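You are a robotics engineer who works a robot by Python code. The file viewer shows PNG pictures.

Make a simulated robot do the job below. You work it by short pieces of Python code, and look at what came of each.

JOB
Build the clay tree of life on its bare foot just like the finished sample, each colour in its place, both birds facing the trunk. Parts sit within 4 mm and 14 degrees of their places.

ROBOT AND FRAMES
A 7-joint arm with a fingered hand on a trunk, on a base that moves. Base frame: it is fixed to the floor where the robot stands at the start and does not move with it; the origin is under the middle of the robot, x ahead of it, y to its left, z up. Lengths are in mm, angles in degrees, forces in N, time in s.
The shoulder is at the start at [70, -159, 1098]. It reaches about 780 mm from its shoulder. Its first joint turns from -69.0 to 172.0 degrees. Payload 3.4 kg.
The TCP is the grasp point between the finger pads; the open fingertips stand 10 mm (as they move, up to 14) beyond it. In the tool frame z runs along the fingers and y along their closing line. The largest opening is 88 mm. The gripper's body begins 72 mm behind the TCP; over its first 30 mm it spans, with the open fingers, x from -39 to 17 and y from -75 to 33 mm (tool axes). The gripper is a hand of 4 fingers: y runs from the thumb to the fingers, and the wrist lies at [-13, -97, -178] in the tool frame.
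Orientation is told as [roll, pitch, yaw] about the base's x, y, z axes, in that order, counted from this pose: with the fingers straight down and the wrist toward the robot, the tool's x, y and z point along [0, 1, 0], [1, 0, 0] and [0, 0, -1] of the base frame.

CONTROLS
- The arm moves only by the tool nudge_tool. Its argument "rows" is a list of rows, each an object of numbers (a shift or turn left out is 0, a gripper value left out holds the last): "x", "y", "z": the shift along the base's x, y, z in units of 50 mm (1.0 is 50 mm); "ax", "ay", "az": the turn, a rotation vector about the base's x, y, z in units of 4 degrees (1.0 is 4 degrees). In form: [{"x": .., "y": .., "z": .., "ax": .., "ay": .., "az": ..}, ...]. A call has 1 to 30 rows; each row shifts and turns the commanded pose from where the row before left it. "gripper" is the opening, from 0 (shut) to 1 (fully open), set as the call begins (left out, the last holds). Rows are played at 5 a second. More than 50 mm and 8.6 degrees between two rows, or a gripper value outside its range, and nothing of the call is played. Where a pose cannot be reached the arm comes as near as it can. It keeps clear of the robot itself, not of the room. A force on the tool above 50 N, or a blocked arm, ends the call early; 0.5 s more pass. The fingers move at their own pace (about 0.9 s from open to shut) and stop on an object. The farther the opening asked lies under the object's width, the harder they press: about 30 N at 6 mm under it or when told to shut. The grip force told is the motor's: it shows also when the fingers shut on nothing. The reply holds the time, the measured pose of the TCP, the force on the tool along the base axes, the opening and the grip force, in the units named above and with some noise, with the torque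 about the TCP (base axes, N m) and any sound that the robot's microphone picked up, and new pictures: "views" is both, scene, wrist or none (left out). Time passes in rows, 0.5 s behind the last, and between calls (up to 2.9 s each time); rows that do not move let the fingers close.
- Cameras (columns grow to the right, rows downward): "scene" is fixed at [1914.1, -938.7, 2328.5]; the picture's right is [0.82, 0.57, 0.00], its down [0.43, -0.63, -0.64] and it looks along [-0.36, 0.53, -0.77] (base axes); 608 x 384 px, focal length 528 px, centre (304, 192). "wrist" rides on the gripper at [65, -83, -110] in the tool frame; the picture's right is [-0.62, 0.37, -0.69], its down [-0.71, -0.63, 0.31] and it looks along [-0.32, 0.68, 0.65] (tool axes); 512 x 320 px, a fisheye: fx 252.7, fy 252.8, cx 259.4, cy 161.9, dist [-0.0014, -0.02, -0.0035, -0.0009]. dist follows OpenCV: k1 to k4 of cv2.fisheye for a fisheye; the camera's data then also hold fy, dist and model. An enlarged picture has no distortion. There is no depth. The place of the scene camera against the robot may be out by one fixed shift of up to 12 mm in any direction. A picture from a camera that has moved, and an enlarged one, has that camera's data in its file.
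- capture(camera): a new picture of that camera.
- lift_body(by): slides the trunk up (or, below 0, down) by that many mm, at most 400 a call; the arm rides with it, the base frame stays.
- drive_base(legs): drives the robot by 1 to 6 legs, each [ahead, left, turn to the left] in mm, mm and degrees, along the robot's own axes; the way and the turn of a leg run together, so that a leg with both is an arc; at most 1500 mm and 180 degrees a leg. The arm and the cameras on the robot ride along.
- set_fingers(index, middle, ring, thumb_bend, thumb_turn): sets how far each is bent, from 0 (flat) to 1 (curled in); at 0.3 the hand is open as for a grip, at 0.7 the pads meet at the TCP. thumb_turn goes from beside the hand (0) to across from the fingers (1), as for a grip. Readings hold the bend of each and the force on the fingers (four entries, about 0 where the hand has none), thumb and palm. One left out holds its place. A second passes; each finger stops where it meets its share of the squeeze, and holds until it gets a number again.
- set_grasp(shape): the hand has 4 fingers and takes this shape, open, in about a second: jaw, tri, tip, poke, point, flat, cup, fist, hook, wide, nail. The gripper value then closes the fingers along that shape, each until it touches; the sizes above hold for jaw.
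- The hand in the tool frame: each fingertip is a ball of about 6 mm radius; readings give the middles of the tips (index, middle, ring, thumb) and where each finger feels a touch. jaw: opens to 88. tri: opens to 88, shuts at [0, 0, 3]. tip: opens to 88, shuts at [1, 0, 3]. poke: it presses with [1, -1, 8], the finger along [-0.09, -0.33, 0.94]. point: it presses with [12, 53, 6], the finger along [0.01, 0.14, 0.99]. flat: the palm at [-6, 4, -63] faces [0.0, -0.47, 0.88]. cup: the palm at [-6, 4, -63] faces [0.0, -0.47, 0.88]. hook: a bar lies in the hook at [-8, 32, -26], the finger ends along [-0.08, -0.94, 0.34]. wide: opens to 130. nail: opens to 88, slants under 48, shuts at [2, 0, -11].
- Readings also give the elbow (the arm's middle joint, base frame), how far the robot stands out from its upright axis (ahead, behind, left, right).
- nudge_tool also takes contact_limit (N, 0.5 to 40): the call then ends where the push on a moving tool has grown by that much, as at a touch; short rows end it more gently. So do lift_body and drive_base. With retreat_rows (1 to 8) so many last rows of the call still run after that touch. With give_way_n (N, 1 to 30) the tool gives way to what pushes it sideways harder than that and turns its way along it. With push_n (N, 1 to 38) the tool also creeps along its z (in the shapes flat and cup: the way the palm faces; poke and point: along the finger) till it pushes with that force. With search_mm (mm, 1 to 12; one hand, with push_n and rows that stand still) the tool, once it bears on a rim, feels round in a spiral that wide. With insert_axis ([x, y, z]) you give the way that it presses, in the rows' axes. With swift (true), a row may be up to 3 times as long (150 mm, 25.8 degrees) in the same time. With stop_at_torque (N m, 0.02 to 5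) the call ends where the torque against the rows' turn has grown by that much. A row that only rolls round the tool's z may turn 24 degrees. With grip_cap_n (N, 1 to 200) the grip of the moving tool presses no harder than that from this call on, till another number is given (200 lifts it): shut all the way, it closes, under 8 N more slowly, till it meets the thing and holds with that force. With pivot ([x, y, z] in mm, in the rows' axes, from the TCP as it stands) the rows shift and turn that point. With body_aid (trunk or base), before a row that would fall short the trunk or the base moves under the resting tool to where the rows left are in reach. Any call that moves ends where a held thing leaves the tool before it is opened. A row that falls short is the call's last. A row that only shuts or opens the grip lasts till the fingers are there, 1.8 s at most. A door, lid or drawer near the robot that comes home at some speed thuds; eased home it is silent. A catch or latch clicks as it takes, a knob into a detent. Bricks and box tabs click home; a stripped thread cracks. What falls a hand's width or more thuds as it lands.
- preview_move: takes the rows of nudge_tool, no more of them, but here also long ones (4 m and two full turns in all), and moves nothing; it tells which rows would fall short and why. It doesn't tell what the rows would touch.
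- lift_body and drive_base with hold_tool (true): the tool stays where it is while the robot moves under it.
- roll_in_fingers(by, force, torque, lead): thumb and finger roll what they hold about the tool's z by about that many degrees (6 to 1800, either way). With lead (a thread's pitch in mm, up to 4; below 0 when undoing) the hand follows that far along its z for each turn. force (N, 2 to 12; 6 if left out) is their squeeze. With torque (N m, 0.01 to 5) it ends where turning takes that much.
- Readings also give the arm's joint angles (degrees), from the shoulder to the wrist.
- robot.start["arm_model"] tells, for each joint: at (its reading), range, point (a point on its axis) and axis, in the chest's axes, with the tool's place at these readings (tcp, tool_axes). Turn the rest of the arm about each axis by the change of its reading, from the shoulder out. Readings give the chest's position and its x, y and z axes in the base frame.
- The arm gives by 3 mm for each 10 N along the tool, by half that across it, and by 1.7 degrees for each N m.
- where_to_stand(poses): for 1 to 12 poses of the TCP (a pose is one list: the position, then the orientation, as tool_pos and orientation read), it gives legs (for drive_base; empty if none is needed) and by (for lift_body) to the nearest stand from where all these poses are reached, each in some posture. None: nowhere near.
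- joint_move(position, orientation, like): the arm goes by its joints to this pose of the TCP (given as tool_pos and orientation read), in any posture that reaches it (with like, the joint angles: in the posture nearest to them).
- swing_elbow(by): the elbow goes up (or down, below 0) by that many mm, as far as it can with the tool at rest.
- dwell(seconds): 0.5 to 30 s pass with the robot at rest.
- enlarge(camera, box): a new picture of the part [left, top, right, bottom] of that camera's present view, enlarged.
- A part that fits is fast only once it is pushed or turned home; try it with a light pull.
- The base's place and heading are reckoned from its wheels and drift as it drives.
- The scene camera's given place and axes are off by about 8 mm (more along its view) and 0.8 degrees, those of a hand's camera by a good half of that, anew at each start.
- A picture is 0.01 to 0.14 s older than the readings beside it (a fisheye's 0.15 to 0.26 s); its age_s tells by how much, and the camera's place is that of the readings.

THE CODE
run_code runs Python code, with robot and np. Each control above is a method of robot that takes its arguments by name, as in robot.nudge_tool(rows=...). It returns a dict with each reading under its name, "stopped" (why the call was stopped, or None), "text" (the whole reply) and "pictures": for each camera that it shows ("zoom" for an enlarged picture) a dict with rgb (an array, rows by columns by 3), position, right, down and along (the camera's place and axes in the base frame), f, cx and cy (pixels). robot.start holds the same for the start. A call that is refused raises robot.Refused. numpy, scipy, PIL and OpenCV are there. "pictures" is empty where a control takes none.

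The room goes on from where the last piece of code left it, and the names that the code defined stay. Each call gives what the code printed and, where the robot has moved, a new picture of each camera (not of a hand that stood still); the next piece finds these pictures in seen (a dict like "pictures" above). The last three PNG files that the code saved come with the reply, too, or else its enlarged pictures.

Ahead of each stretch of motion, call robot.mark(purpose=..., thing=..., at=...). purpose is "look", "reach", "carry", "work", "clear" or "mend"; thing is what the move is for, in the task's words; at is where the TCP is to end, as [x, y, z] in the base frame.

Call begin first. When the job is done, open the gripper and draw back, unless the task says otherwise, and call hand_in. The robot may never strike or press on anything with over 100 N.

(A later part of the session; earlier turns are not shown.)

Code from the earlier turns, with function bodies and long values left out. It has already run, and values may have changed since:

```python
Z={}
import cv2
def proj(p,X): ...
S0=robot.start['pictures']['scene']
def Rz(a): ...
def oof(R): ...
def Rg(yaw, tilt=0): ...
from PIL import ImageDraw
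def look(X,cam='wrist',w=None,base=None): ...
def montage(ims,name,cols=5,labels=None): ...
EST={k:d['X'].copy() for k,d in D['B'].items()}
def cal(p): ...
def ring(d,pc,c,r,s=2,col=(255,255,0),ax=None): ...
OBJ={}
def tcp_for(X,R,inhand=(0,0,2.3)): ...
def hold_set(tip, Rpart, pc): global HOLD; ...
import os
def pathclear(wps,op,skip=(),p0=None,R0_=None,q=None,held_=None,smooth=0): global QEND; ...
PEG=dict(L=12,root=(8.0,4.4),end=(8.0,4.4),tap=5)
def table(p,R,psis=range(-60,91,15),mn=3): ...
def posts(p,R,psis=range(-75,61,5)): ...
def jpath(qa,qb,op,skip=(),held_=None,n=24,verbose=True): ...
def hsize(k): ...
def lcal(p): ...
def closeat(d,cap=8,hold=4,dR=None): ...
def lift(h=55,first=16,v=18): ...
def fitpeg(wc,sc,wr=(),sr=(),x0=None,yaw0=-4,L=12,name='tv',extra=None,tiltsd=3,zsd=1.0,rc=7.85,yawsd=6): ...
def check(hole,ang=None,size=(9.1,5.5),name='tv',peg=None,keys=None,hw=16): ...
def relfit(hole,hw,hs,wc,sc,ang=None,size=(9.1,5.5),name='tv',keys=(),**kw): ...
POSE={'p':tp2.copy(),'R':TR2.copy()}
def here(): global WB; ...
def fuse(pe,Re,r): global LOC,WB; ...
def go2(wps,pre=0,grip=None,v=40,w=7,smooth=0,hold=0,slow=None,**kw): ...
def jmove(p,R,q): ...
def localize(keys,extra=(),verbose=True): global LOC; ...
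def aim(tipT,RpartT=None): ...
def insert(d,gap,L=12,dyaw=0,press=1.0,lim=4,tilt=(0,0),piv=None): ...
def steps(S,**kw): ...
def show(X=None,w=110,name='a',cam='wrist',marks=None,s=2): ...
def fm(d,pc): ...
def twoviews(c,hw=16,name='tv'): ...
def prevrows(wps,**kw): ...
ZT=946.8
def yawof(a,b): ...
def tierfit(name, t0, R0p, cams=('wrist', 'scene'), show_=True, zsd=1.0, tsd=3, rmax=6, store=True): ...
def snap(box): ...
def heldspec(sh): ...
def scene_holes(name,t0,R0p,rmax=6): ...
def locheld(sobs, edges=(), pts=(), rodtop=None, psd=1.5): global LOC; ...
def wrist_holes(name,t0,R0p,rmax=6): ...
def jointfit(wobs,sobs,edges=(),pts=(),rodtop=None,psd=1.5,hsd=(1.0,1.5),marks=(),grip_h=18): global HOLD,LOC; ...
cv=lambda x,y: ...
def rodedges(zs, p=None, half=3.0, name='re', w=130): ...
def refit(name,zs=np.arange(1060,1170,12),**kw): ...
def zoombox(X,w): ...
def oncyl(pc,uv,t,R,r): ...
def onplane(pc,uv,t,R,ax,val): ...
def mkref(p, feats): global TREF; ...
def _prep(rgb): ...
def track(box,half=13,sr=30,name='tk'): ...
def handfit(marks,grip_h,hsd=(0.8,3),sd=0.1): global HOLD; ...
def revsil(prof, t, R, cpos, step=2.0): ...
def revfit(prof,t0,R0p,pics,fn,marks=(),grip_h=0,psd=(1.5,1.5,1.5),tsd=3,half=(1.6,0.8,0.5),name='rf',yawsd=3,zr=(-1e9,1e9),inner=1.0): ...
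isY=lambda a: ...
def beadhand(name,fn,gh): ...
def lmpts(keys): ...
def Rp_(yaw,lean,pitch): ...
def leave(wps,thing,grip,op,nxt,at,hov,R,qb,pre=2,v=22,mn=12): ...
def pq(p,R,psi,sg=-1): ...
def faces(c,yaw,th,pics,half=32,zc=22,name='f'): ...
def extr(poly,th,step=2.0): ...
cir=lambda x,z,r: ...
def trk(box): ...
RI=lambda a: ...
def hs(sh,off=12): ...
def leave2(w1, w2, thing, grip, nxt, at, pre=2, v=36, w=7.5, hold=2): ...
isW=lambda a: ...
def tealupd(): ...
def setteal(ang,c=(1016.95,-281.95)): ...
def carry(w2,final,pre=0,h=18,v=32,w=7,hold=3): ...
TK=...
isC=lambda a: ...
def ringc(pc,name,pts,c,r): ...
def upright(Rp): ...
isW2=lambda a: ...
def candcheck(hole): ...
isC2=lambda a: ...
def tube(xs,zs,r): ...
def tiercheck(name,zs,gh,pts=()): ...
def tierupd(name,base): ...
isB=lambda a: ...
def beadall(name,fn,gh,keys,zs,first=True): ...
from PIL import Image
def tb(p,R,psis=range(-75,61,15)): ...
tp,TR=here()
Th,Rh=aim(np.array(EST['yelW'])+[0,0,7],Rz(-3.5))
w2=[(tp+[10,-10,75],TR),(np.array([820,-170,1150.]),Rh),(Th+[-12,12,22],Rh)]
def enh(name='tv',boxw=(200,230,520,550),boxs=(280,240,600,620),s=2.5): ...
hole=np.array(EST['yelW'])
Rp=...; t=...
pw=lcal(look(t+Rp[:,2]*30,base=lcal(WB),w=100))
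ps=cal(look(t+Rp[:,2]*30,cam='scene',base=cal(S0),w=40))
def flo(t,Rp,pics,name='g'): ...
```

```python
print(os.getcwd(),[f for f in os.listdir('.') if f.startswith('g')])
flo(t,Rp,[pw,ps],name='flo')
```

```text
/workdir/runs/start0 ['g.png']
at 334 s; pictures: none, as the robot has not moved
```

View /workdir/runs/start0/flo.png

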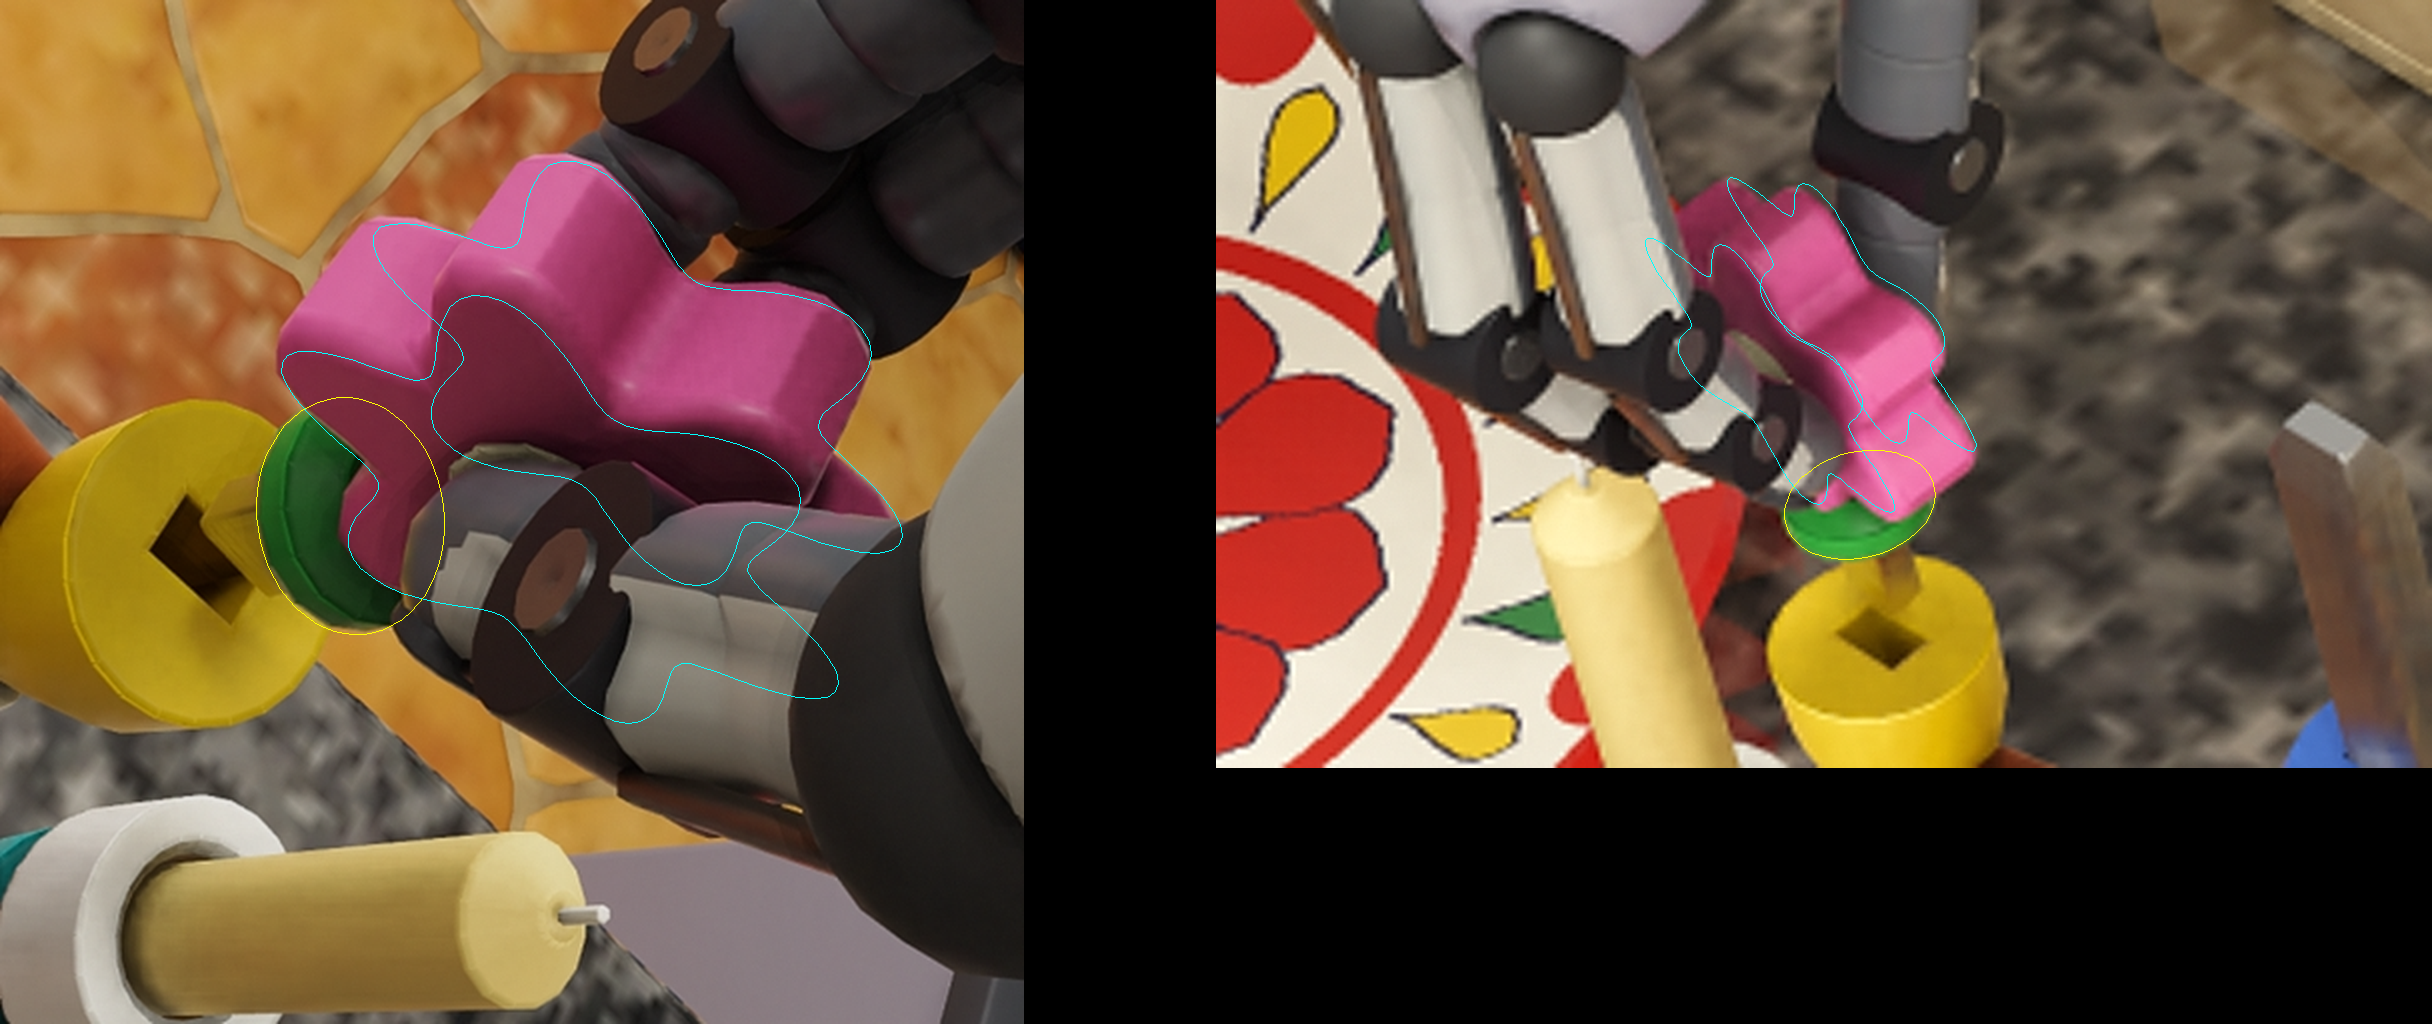

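```python
for f in('g.png','flo.png'):
    if os.path.exists(f):os.remove(f)
Th,Rh=aim(hole+[0,0,3.0],Rz(2.6)@Rp);print(Th-here()[0])
r=go2([(Th,Rh)],v=4,hold=3)
check(hole,-3.5,size=(8.6,5.1))
```

```text
[-1.9 -1.1 -5.8]
stop: None | t 335.1 pos [927.1, -280.2, 1155.8] ori [-0.5, 0.2, -91.0] F [0.6, 0.1, -0.9] open 9.2 grip 7.9
   q [151.8, 9.7, -86.5, 104.6, -10.0, -67.1, 97.6] elbow [638.4, -151.1, 1427.0] base [404.1, -348.1, 89.5] chest [404.5, -349.2, 1187.9]
   pose [928.58, -278.96, 1155.75] aim-read [1.2, 0.8, -1.2] [0.0, -0.2, -0.0] psi -30 meanF [0.29, -0.58, -0.34]
tip [928.8, -276.47, 1118.79] hole-tip [0.64, 0.42, -3.56] part rpy [ 0.2 -0.4 -3.7]
at 335 s; pictures: scene, wrist, tv.png
```

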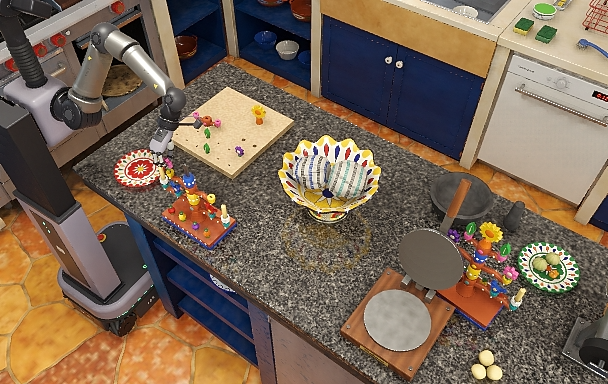

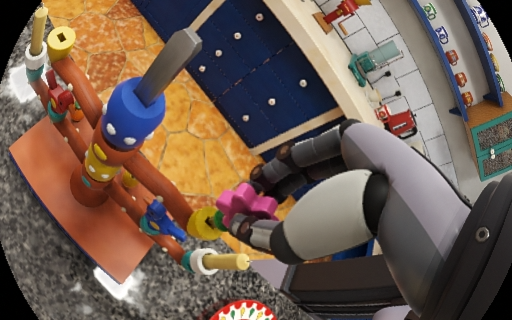

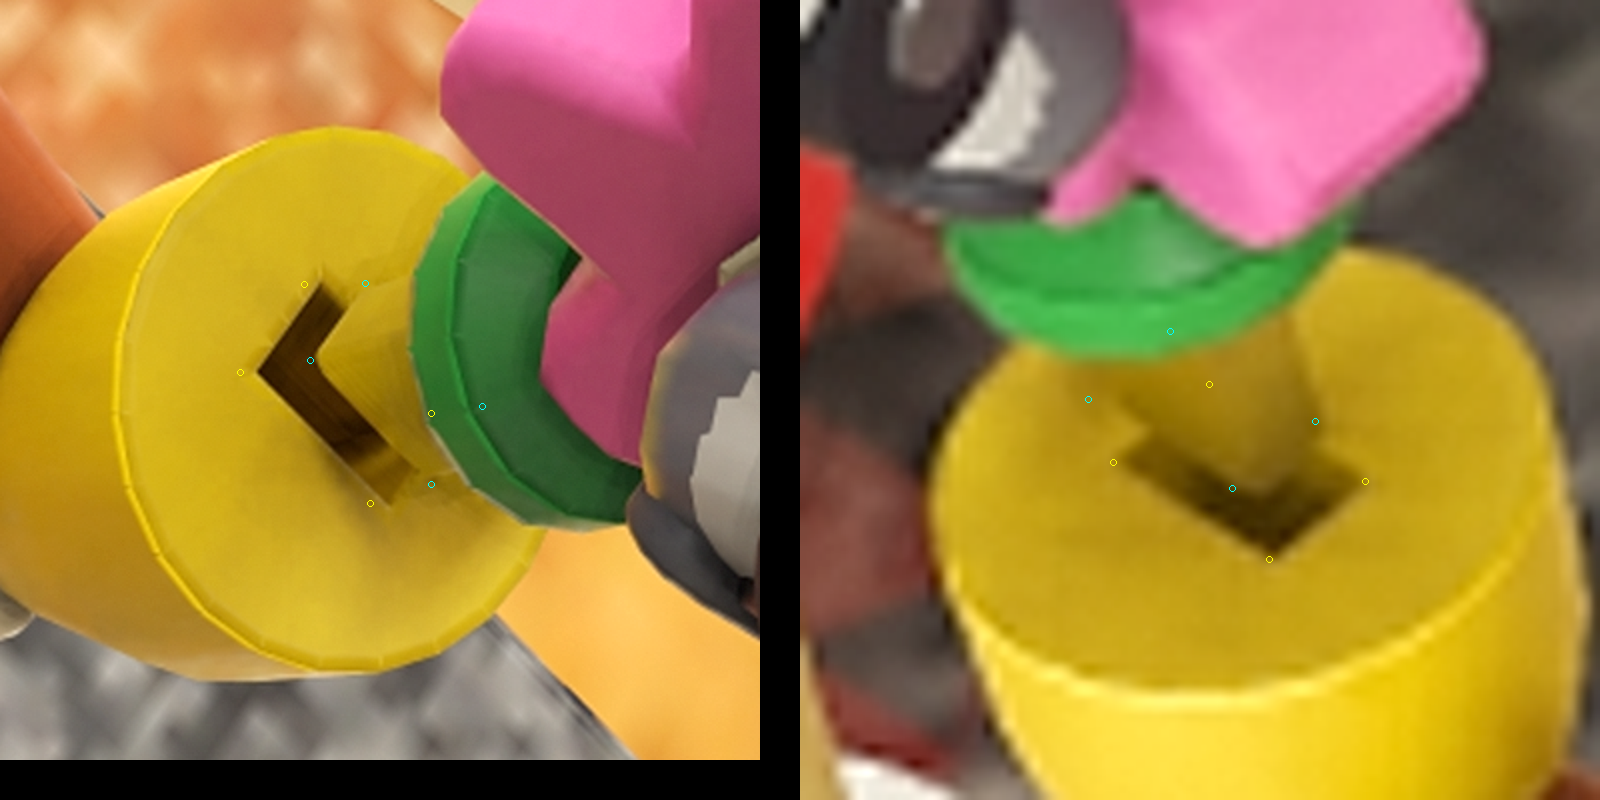

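```python
enh(boxw=(220,230,520,550),boxs=(260,300,600,600))
```

```text
at 335 s; pictures: e.png
```

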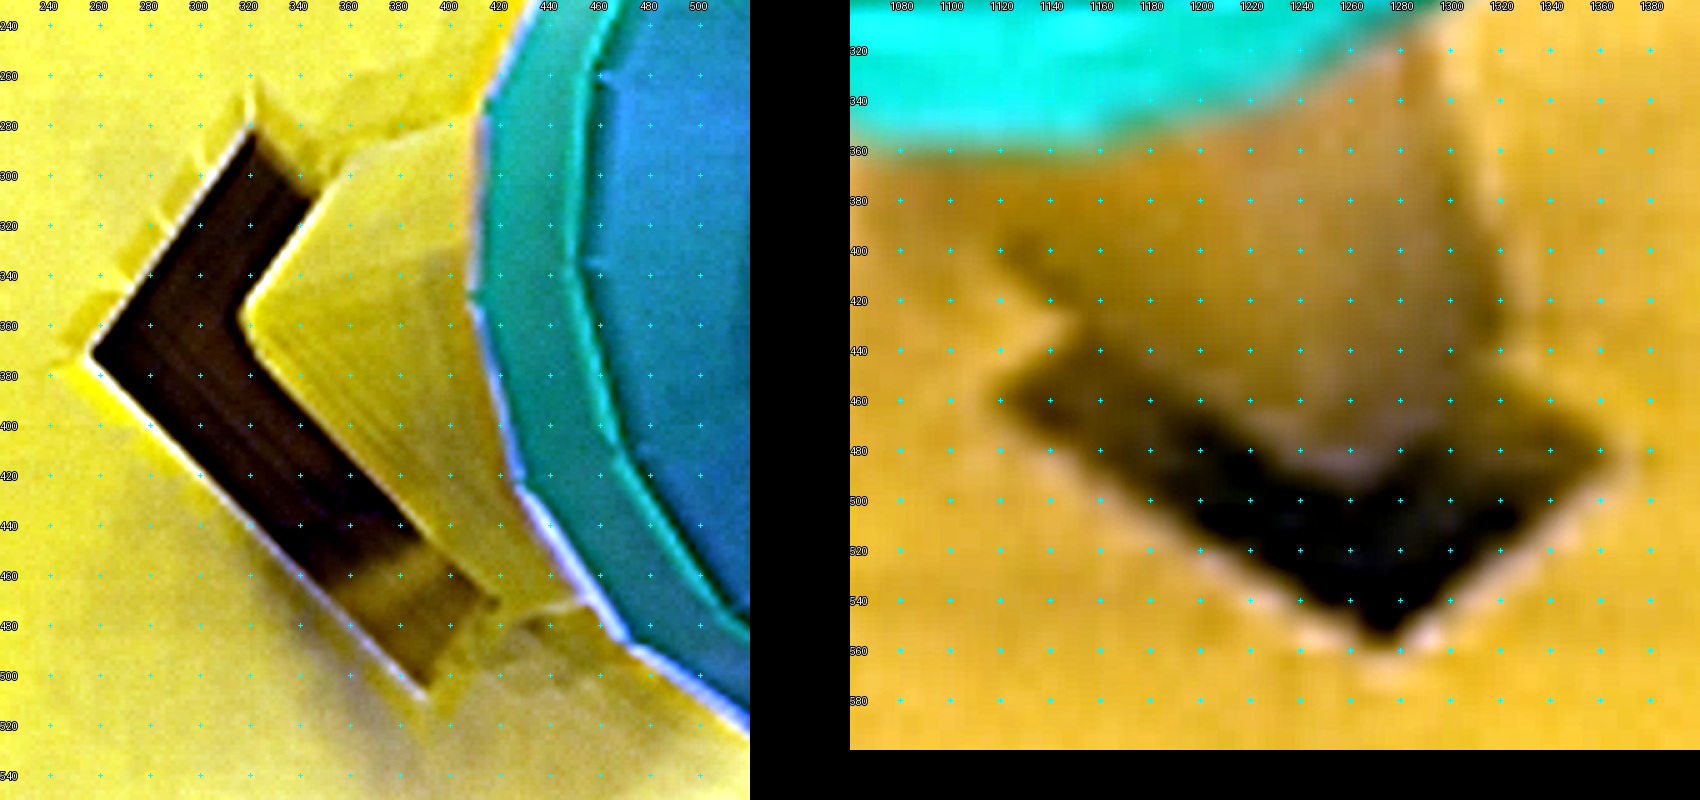

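```python
t,Rp=relfit(hole,dict(SE=(322,281),NE=(257,371),NW=(390,506)),dict(SW=(1117,461),NE=(1368,482),SE=(1272,559)),
  dict(NE=(311,359),SE=(365,286),NW=(426,481)),dict(SE=(1255,499),NE=(1326,432)),ang=-3.5,size=(8.6,5.1),tiltsd=2,yawsd=2,
  wr=[(414,270),(409,350),(428,425),(470,487),(522,522),(442,205)],sr=[(1130,358),(1020,330),(1230,337),(1320,275),(960,265)])
```

```text
localize ['SE', 'NE', 'NW'] pose [929.02, -278.67, 1155.19] shift [0.44, 0.29, -0.56] rot [0.0, -0.01, 0.0] res [0.11, 0.06, 0.16]
  scene shift px [ 2.6 -0.7]
peg [929.34, -276.18, 1118.36, 0.3, -0.14, -4.25] sd [0.11, 0.12, 0.14, 0.54, 0.55, 1.27] rms 0.53 vs guess [0.09, -0.0, 0.12]
hole-tip [0.11, 0.13, -3.12]
at 335 s; pictures: none, as the robot has not moved
```

```python
r=insert((0.1,0.1),3.1,L=12,press=1.0,lim=4)
print(r['finger forces']);check(hole,-3.5,size=(8.6,5.1),hw=20)
```

```text
stop: None | t 338.2 pos [928.6, -281.0, 1140.3] ori [-0.5, 0.2, -91.0] F [-0.1, -0.1, 0.6] open 7.9 grip 8.2
   q [150.8, 10.8, -85.6, 105.9, -9.4, -64.7, 98.6] elbow [643.8, -147.5, 1422.3] base [404.1, -348.1, 89.5] chest [404.4, -349.2, 1187.9]
   pose [928.84, -278.97, 1139.72] aim-read [0.6, 0.9, -1.4] [-0.1, -0.1, 0.0] psi -30 meanF [-0.15, -0.17, 0.16]
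   moved [-0.2, -0.3, -15.5] of [0.1, 0.1, -16.1]
[2.9, 4.5, 0.0, 0.1, 7.4, 0.1]
tip [929.12, -276.41, 1102.88] hole-tip [0.33, 0.36, 12.35] part rpy [ 0.4 -0.1 -4.3]
at 338 s; pictures: scene, wrist, tv.png
```

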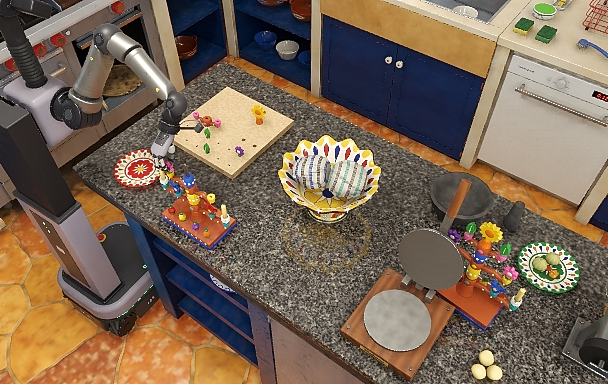

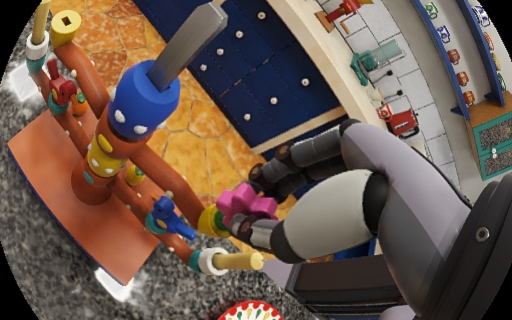

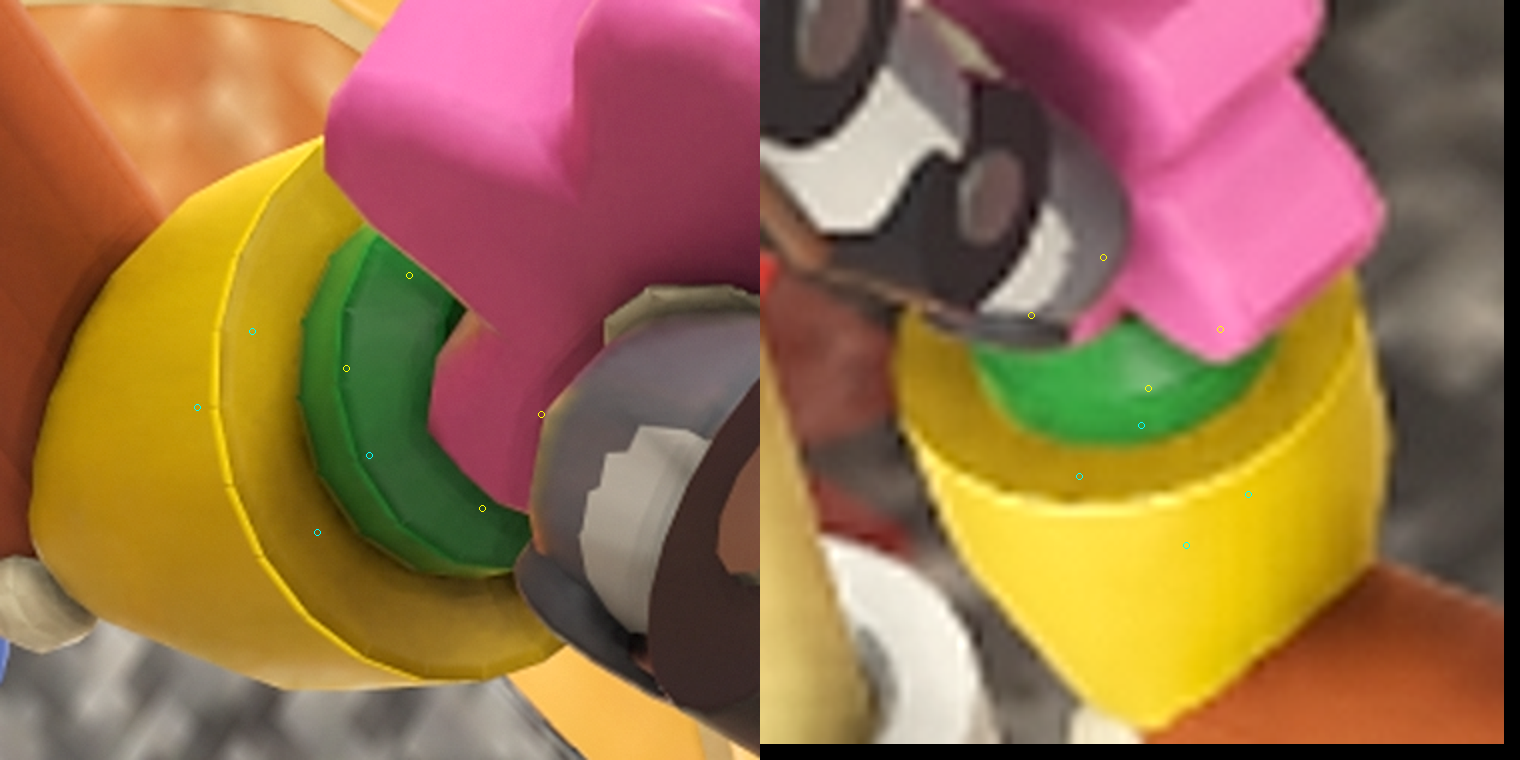

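```python
OBJ['flP']=('flower',hole.copy(),-3.5)
tp,TR=here()
for ln in(10,15,20):
    Rf=Rg(-94,ln);print(ln)
    for X in([958.9,20.2,ZT+28],np.array(EST['yelE'])+[0,0,28]):print('   ',[x for x in tb(np.array(X),Rf) if x[1][5]<0])
Rf=Rg(-94,14);pk=np.array([958.9,20.2,ZT+24.8]);Tg=tcp_for(pk,Rf,(-0.3,-0.5,2.6));hov=Tg+[0,0,38]
w1=[(tp+[0,0,32],TR)];w2=[(tp+[0,30,48],TR),(np.array([945,-90,1120.]),Rf),(hov+[0,-12,25],Rf),(hov,Rf)]
pathclear(w1+w2,29,skip=['flP']);prevrows(w1+w2+[(Tg,Rf)],v=36,smooth=1)
```

```text
10
    [(-75, [93, 16, -75, 51, 41, -91, 124], 24), (-60, [99, 18, -64, 51, 28, -87, 129], 27), (-45, [105, 22, -52, 51, 14, -85, 135], 30), (-30, [111, 27, -41, 51, -1, -84, 141], 30), (-15, [115, 32, -30, 51, -15, -85, 148], 24), (0, [118, 38, -18, 51, -29, -87, 154], 18), (15, [120, 44, -6, 51, -42, -91, 159], 13), (30, [120, 51, 8, 51, -56, -96, 163], 8), (45, [117, 57, 24, 51, -69, -101, 166], 6), (60, [110, 63, 43, 51, -82, -108, 168], 4)]
    [(-75, [-62, 134, 75, 57, 36, -79, 83], 4), (-75, [118, 46, -105, 57, 36, -79, 83], 35), (-60, [-52, 136, 81, 57, 21, -76, 89], 11), (-60, [128, 44, -99, 57, 21, -76, 89], 39), (-45, [-42, 136, 87, 57, 6, -74, 96], 10), (-45, [138, 44, -93, 57, 6, -74, 96], 31), (-30, [-32, 136, 94, 57, -9, -75, 103], 10), (-30, [148, 44, -86, 57, -9, -75, 103], 21), (-15, [-22, 136, 100, 57, -24, -77, 110], 11), (-15, [158, 44, -80, 57, -24, -77, 110], 11), (0, [-12, 134, 106, 57, -39, -80, 116], 13), (15, [-1, 132, 112, 57, -53, -85, 121], 15), (30, [9, 129, 117, 57, -66, -91, 124], 18), (45, [19, 125, 122, 57, -79, -98, 127], 17), (60, [30, 121, 125, 57, -92, -105, 127], 10)]
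15
    [(-75, [93, 13, -75, 56, 40, -86, 127], 29), (-60, [100, 15, -64, 56, 26, -82, 133], 32), (-45, [106, 19, -52, 56, 11, -80, 139], 32), (-30, [112, 24, -41, 56, -3, -80, 146], 25), (-15, [117, 30, -30, 56, -18, -81, 153], 18), (0, [120, 36, -19, 56, -32, -84, 159], 12), (15, [122, 43, -7, 56, -46, -88, 165], 7)]
    [(-75, [117, 42, -104, 64, 37, -73, 84], 42), (-60, [-53, 140, 82, 64, 21, -69, 91], 7), (-60, [127, 40, -98, 64, 21, -69, 91], 42), (-45, [-42, 140, 88, 64, 6, -67, 99], 6), (-45, [138, 40, -92, 64, 6, -67, 99], 32), (-30, [-32, 140, 94, 64, -11, -67, 108], 6), (-30, [148, 40, -86, 64, -11, -67, 108], 21), (-15, [-21, 139, 100, 64, -26, -70, 115], 7), (-15, [159, 41, -80, 64, -26, -70, 115], 11), (0, [-11, 138, 105, 64, -41, -74, 122], 9), (15, [0, 135, 111, 64, -55, -80, 127], 11), (30, [11, 132, 116, 64, -69, -87, 131], 15), (45, [22, 128, 120, 64, -81, -94, 133], 18), (60, [34, 124, 123, 64, -94, -102, 133], 12)]
20
    [(-75, [93, 9, -75, 60, 38, -82, 130], 32), (-60, [100, 12, -63, 60, 23, -78, 137], 35), (-45, [107, 16, -52, 60, 9, -76, 144], 28), (-30, [113, 21, -41, 60, -6, -76, 151], 20), (-15, [117, 28, -30, 60, -21, -77, 159], 13), (0, [121, 35, -19, 60, -35, -81, 165], 6)]
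    [(-75, [115, 38, -102, 70, 38, -66, 85], 44), (-60, [126, 37, -97, 70, 22, -62, 93], 43), (-45, [137, 36, -91, 70, 5, -60, 103], 32), (-30, [148, 36, -86, 70, -12, -61, 112], 21), (-15, [-21, 142, 100, 70, -29, -64, 121], 4), (-15, [159, 38, -80, 70, -29, -64, 121], 10), (0, [-10, 141, 105, 70, -44, -69, 129], 6), (15, [1, 138, 110, 70, -59, -75, 134], 9), (30, [12, 134, 115, 70, -72, -83, 138], 12), (45, [24, 131, 118, 70, -84, -91, 140], 16), (60, [36, 126, 121, 70, -97, -100, 140], 15)]
hand [(16.7, 'flV', [959.0, 20.0, 1012.0]), (26.0, 'flV', [959.0, 14.0, 1025.0])] 
arm (122, 'sun', [959.0, 20.0, 1012.0]) margin (19, np.float64(0.0)) maxerr 0.0 end q [106.  16. -62.  57.  20. -85. 132.] psi -54
14 rows: every row is in reach
at 338 s; pictures: scene, wrist
```

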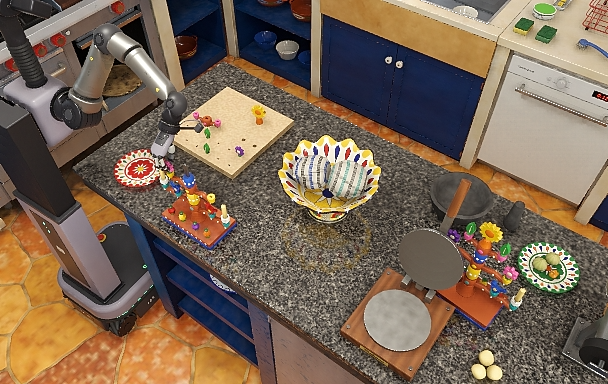

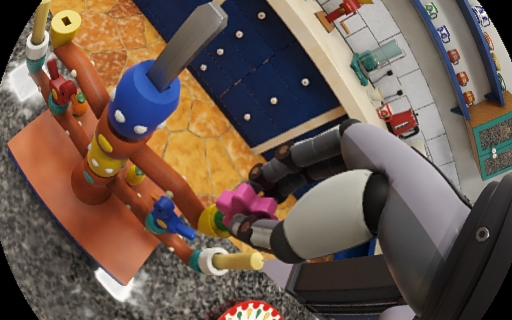

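```python
w1=[(tp+[0,0,38],TR)];w2=[(tp+[0,30,52],TR),(np.array([945,-90,1120.]),Rf),(hov+[0,-12,25],Rf),(hov,Rf)]
pathclear(w2,29,p0=w1[0][0],R0_=TR)
r=leave2(w1,w2,'pink flower',0.33,'purple flower',Tg,pre=2,v=34,hold=3)
localize(TK)
c=np.array([958.9,20.2,ZT])
pw=lcal(look(c+[0,0,24],base=lcal(WB),w=85));ps=cal(look(c+[0,0,24],cam='scene',base=cal(S0),w=40))
faces(c,-4.1,12,[pw,ps],name='f1')
p=look(np.array([980,-282,1125.]),cam='scene',base=cal(S0),w=70);Image.fromarray(p['rgb']).save('a.png')
```

```text
hand [(15.8, 'flP', [929.0, -267.0, 1183.0]), (16.7, 'flV', [959.0, 20.0, 1012.0])] 
arm (122, 'sun', [959.0, 20.0, 1012.0]) margin (18, np.float64(0.0)) maxerr 0.0 end q [107.  16. -62.  57.  19. -85. 132.] psi -54
stop: None | t 340.5 pos [927.5, -280.1, 1176.5] ori [-0.5, 0.2, -91.0] F [-0.3, -0.6, 0.0] open 29.6 grip 0.1
   q [152.2, 8.6, -88.0, 102.2, -10.0, -70.4, 95.7] elbow [634.3, -154.6, 1426.5] base [404.1, -348.1, 89.5] chest [404.2, -349.2, 1187.9]
stop: None | t 343.5 pos [957.2, 17.6, 1012.8] ori [14.2, -0.4, -93.7] F [-0.2, 0.2, 0.5] open 29.9 grip 0.0
   q [109.9, 16.4, -57.2, 58.2, 12.7, -83.2, 135.0] elbow [665.5, -30.9, 1263.1] base [404.1, -348.1, 89.5] chest [404.6, -348.1, 1185.7]
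   pose [958.16, 19.67, 1012.3] aim-read [0.8, 0.1, -0.2] [0.4, 0.2, -0.3] psi -48 meanF [0.33, 0.46, -0.28]
  localize ['t_frO', 't_frY', 't_birdB', 't_birdR', 't_flP'] pose [958.3, 20.19, 1012.78] shift [0.13, 0.52, 0.48] rot [-0.09, 0.09, 0.06] res [0.03, 0.01, 0.06, 0.01, 0.08]
at 344 s; pictures: scene, wrist, f1.png, a.png
```

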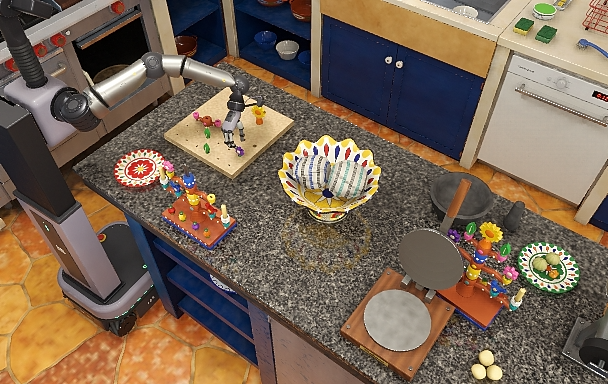

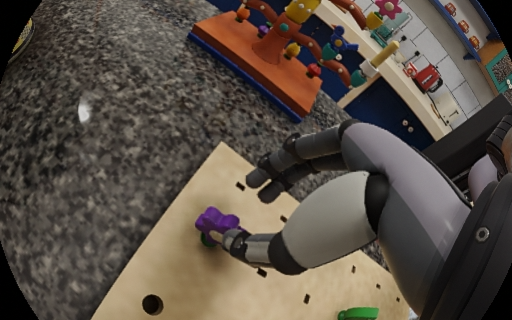

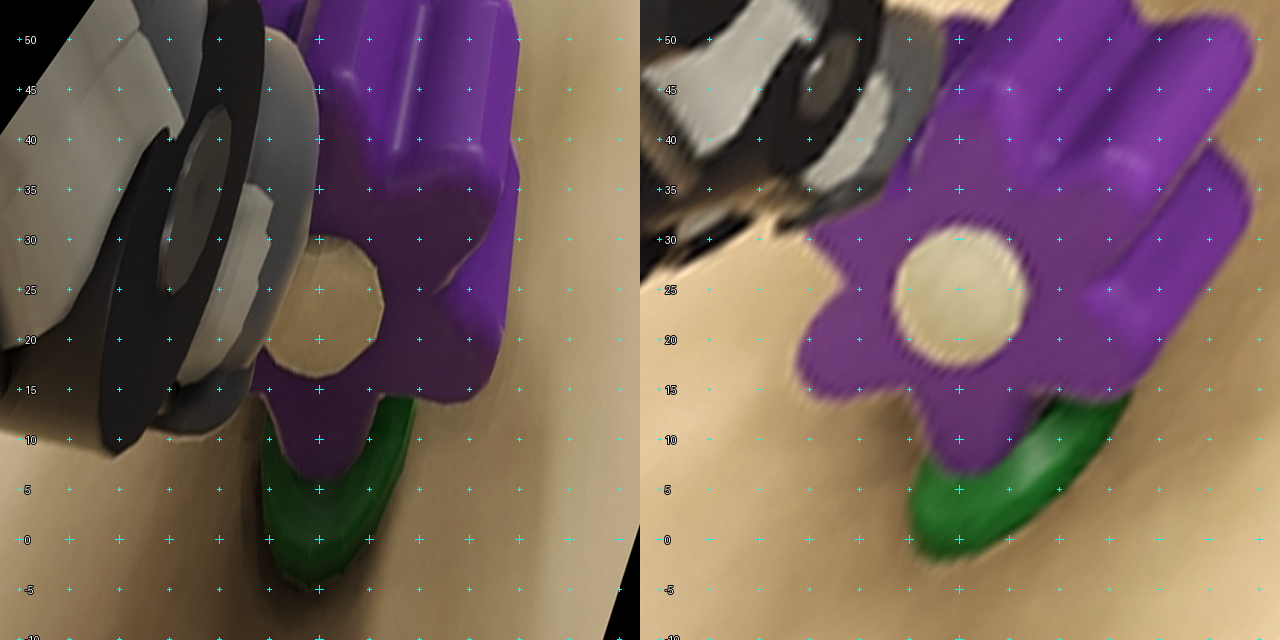

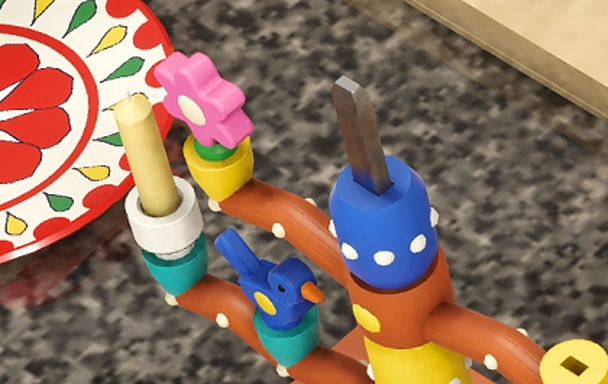

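```python
Rf=Rg(-93,14);pk=np.array([959.0,20.3,ZT+24.8]);Tg=tcp_for(pk,Rf,(0.0,-0.8,2.6));print(Tg)
r=go2([(Tg+[0,0,14],Rf),(Tg,Rf)],v=10,hold=2)
localize(TK);print(POSE['p']-Tg,r['fingertips']);show(w=120,s=1)
```

```text
[958.3  19.5 974.1]
stop: None | t 345.0 pos [958.7, 19.7, 972.9] ori [13.7, 0.0, -93.2] F [0.2, 1.0, -0.8] open 29.9 grip 0.0
   q [105.9, 17.6, -54.6, 57.7, 14.2, -79.8, 136.3] elbow [671.3, -28.2, 1243.4] base [404.1, -348.1, 89.5] chest [404.8, -348.0, 1185.7]
   pose [958.42, 19.81, 973.63] aim-read [-0.2, -0.6, 1.1] [-0.0, -0.2, 0.2] psi -48 meanF [0.27, 0.25, -0.48]
  localize ['t_birdB', 't_birdR'] pose [957.87, 20.3, 974.07] shift [-0.54, 0.49, 0.44] rot [-0.04, 0.07, 0.01] res [0.06, 0.02]
[-0.5  0.8 -0. ] [[7.2, 20.9, 3.1], [-7.5, 19.5, 2.9], [-20.9, -5.9, -45.6], [0.1, -21.9, 1.5]]
at 345 s; pictures: scene, wrist, a.png
```

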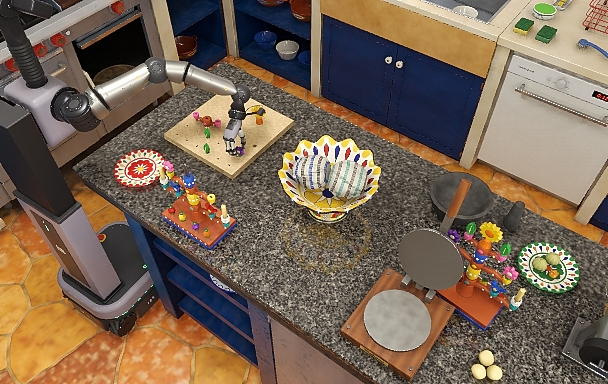

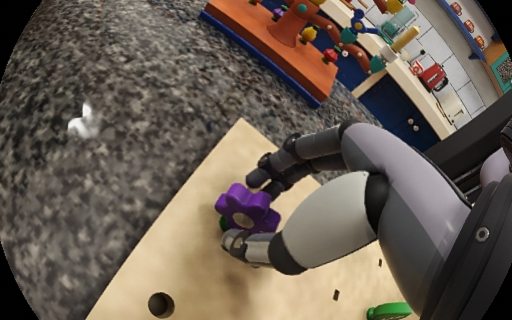

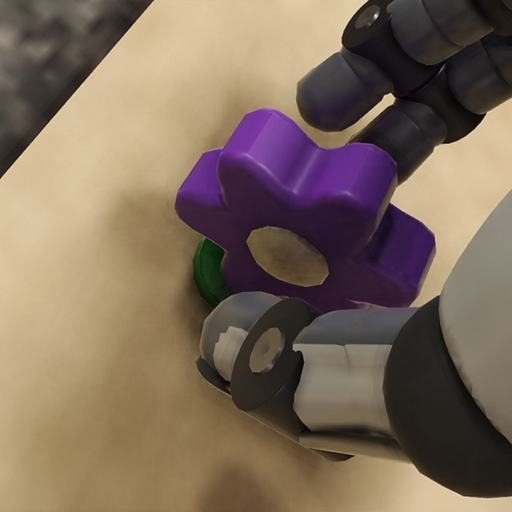

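```python
r=closeat((0.4,-0.6,0.0),cap=8,hold=5)
localize(TK);print(r['touch'],r['opening'])
hold_set(np.array([959.0,20.3,ZT-12]),Rz(-4.1),lcal(WB))
hole=np.array(EST['yelE'])
tp,TR=here();Th,Rh=aim(hole+[0,0,7],Rz(-3.5));print(Th,oof(Rh))
w2=[(tp+[8,-8,70],TR),(np.array([1070,-150,1160.]),Rh),(Th+[0,16,22],Rh)]
H=hs('flower',12)
pathclear([(tp+[0,0,18],TR)]+w2+[(Th,Rh),(Th-[0,0,20],Rh)],12,skip=['flV','tray'],held_=H)
prevrows([(tp+[0,0,18],TR)]+w2+[(Th,Rh),(Th-[0,0,20],Rh)],v=32,smooth=1)
```

```text
stop: None | t 347.2 pos [957.1, 19.1, 973.7] ori [13.7, 0.0, -93.2] F [-0.4, -0.5, -0.5] open 6.6 grip 8.3
   q [105.9, 17.5, -54.6, 57.9, 14.2, -79.7, 136.2] elbow [671.3, -28.2, 1243.4] base [404.1, -348.1, 89.5] chest [404.6, -348.1, 1185.7]
   pose [958.36, 19.56, 973.95] aim-read [-0.2, 0.3, 0.3] [-0.1, 0.0, -0.0] psi -48 meanF [0.02, 0.07, 0.43]
[3.1, 5.3, 0.0, 0.0, 8.1, 0.0] [[6.7, 9.3, 2.7], [-6.9, 7.2, 4.8], [-20.4, -5.7, -52.1], [-0.2, -11.9, 2.9]]
  localize ['t_birdB', 't_birdR'] pose [958.41, 19.73, 973.97] shift [0.06, 0.17, 0.02] rot [-0.01, 0.03, 0.01] res [0.04, 0.04]
[[7.3, 5.3, 3.0], [-7.0, 4.5, 3.4], None, [0.7, -6.6, 1.9]] 6.6
[1104.2 -287.3 1161.6] [ 13.9   0.1 -92.7]
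hand [(15.7, 'yel', [1104.0, -287.0, 1142.0]), (29.5, 'yel', [1104.0, -287.0, 1155.0])] 
arm (95, 'foot', [1104.0, -287.0, 1142.0]) margin (28, np.float64(0.0)) maxerr 0.0 end q [139.  40. -91.  64.   4. -67.  98.] psi -43
held [(1.0, 'yel', [1104.0, -287.0, 1142.0]), (12.9, 'yel', [1104.0, -287.0, 1155.0])]
16 rows: every row is in reach
at 347 s; pictures: scene, wrist, 1965_zoom.png, 1966_zoom.png, 1967_zoom.png
```

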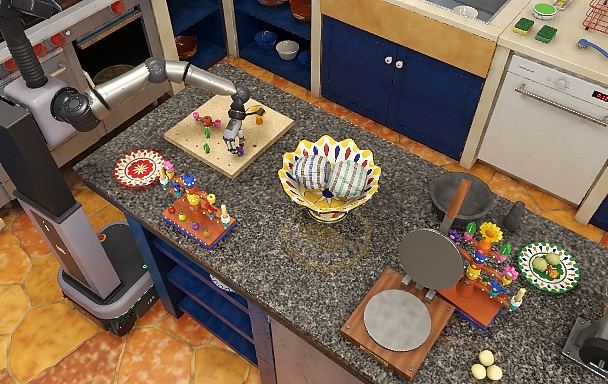

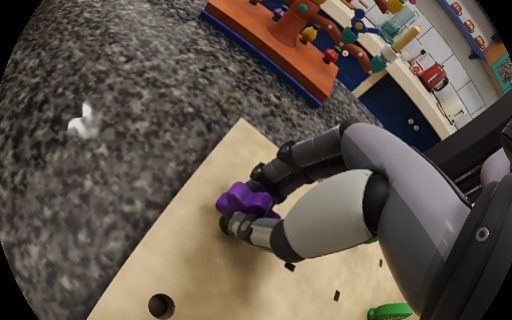

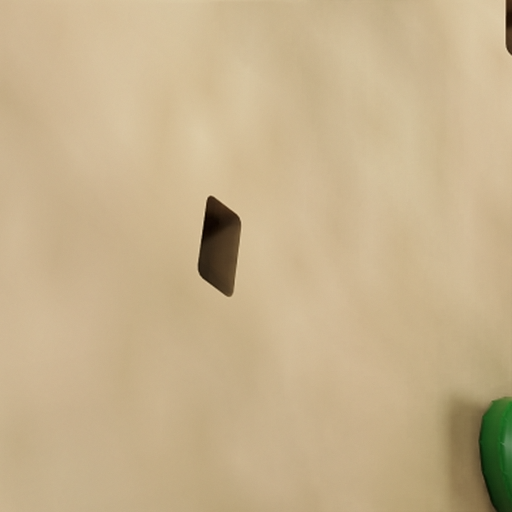

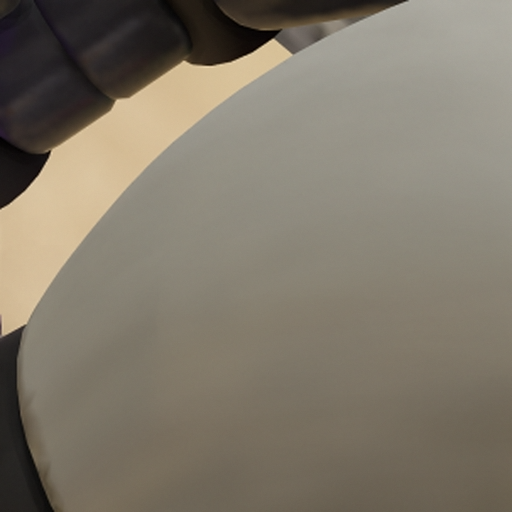

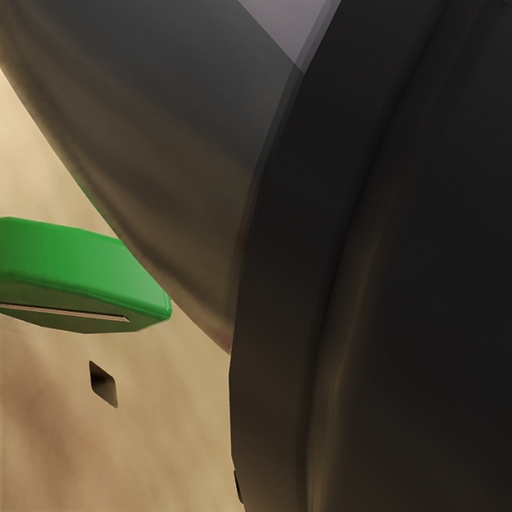

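```python
robot.mark(purpose='carry',thing='purple flower',at=(Th-[0,0,19]).round(1).tolist())
r=carry(w2,(Th,Rh),h=18,v=32)
if 't_flV' not in TK: TK.append('t_flV')
print(r['touch']);check(hole,-3.5,size=(8.6,5.1))
```

```text
stop: None | t 352.1 pos [1102.6, -289.6, 1161.0] ori [14.0, 0.1, -92.4] F [0.6, -0.2, -0.4] open 6.3 grip 7.7
   q [145.0, 37.8, -91.2, 63.8, -2.2, -68.3, 99.5] elbow [760.2, -168.2, 1354.8] base [404.1, -348.1, 89.6] chest [405.5, -349.7, 1187.0]
   pose [1103.66, -287.99, 1161.47] aim-read [1.2, 1.5, 0.2] [-0.1, 0.2, -0.4] psi -37 meanF [0.07, -0.38, -0.67]
[[6.7, 9.3, 2.7], [-9.2, 8.1, 4.4], [-21.4, -3.8, -55.7], [-1.0, -12.0, 2.4]] [3.2, 4.9, 0.1, 0.1, 8.0, 0.0]
[[8.0, 5.1, 3.1], [-8.3, 2.7, 4.2], None, [-2.0, -8.2, 3.3]]
tip [1104.36, -287.3, 1122.31] hole-tip [0.41, 0.55, -6.89] part rpy [ 0.2 -0.2 -3.1]
at 352 s; pictures: scene, wrist, tv.png
```

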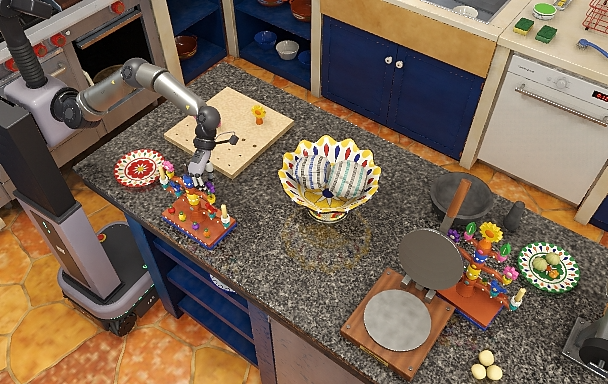

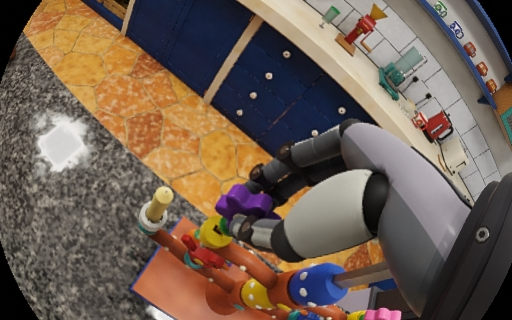

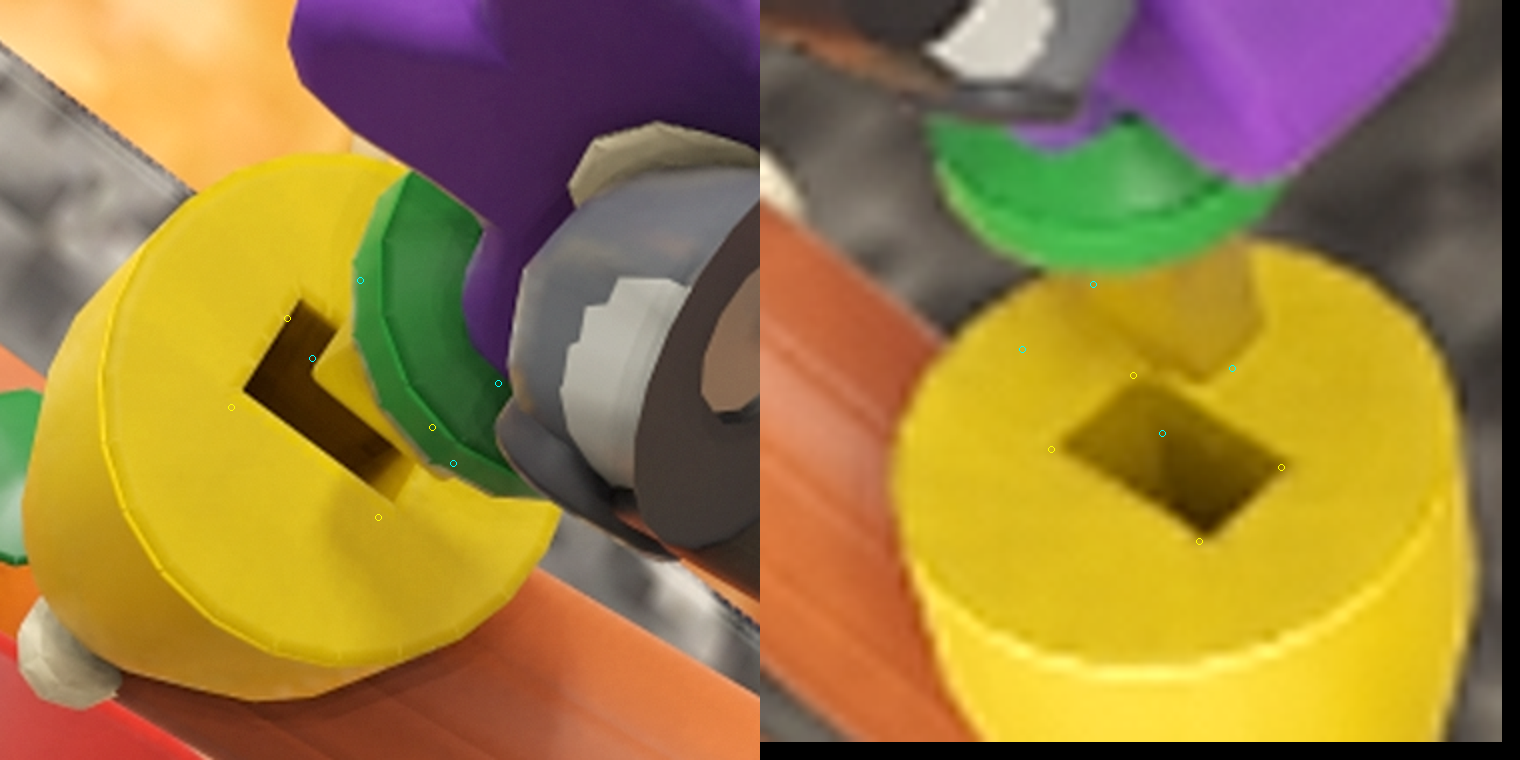

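```python
enh(boxw=(220,260,500,540),boxs=(260,230,560,560))
```

```text
at 352 s; pictures: e.png
```

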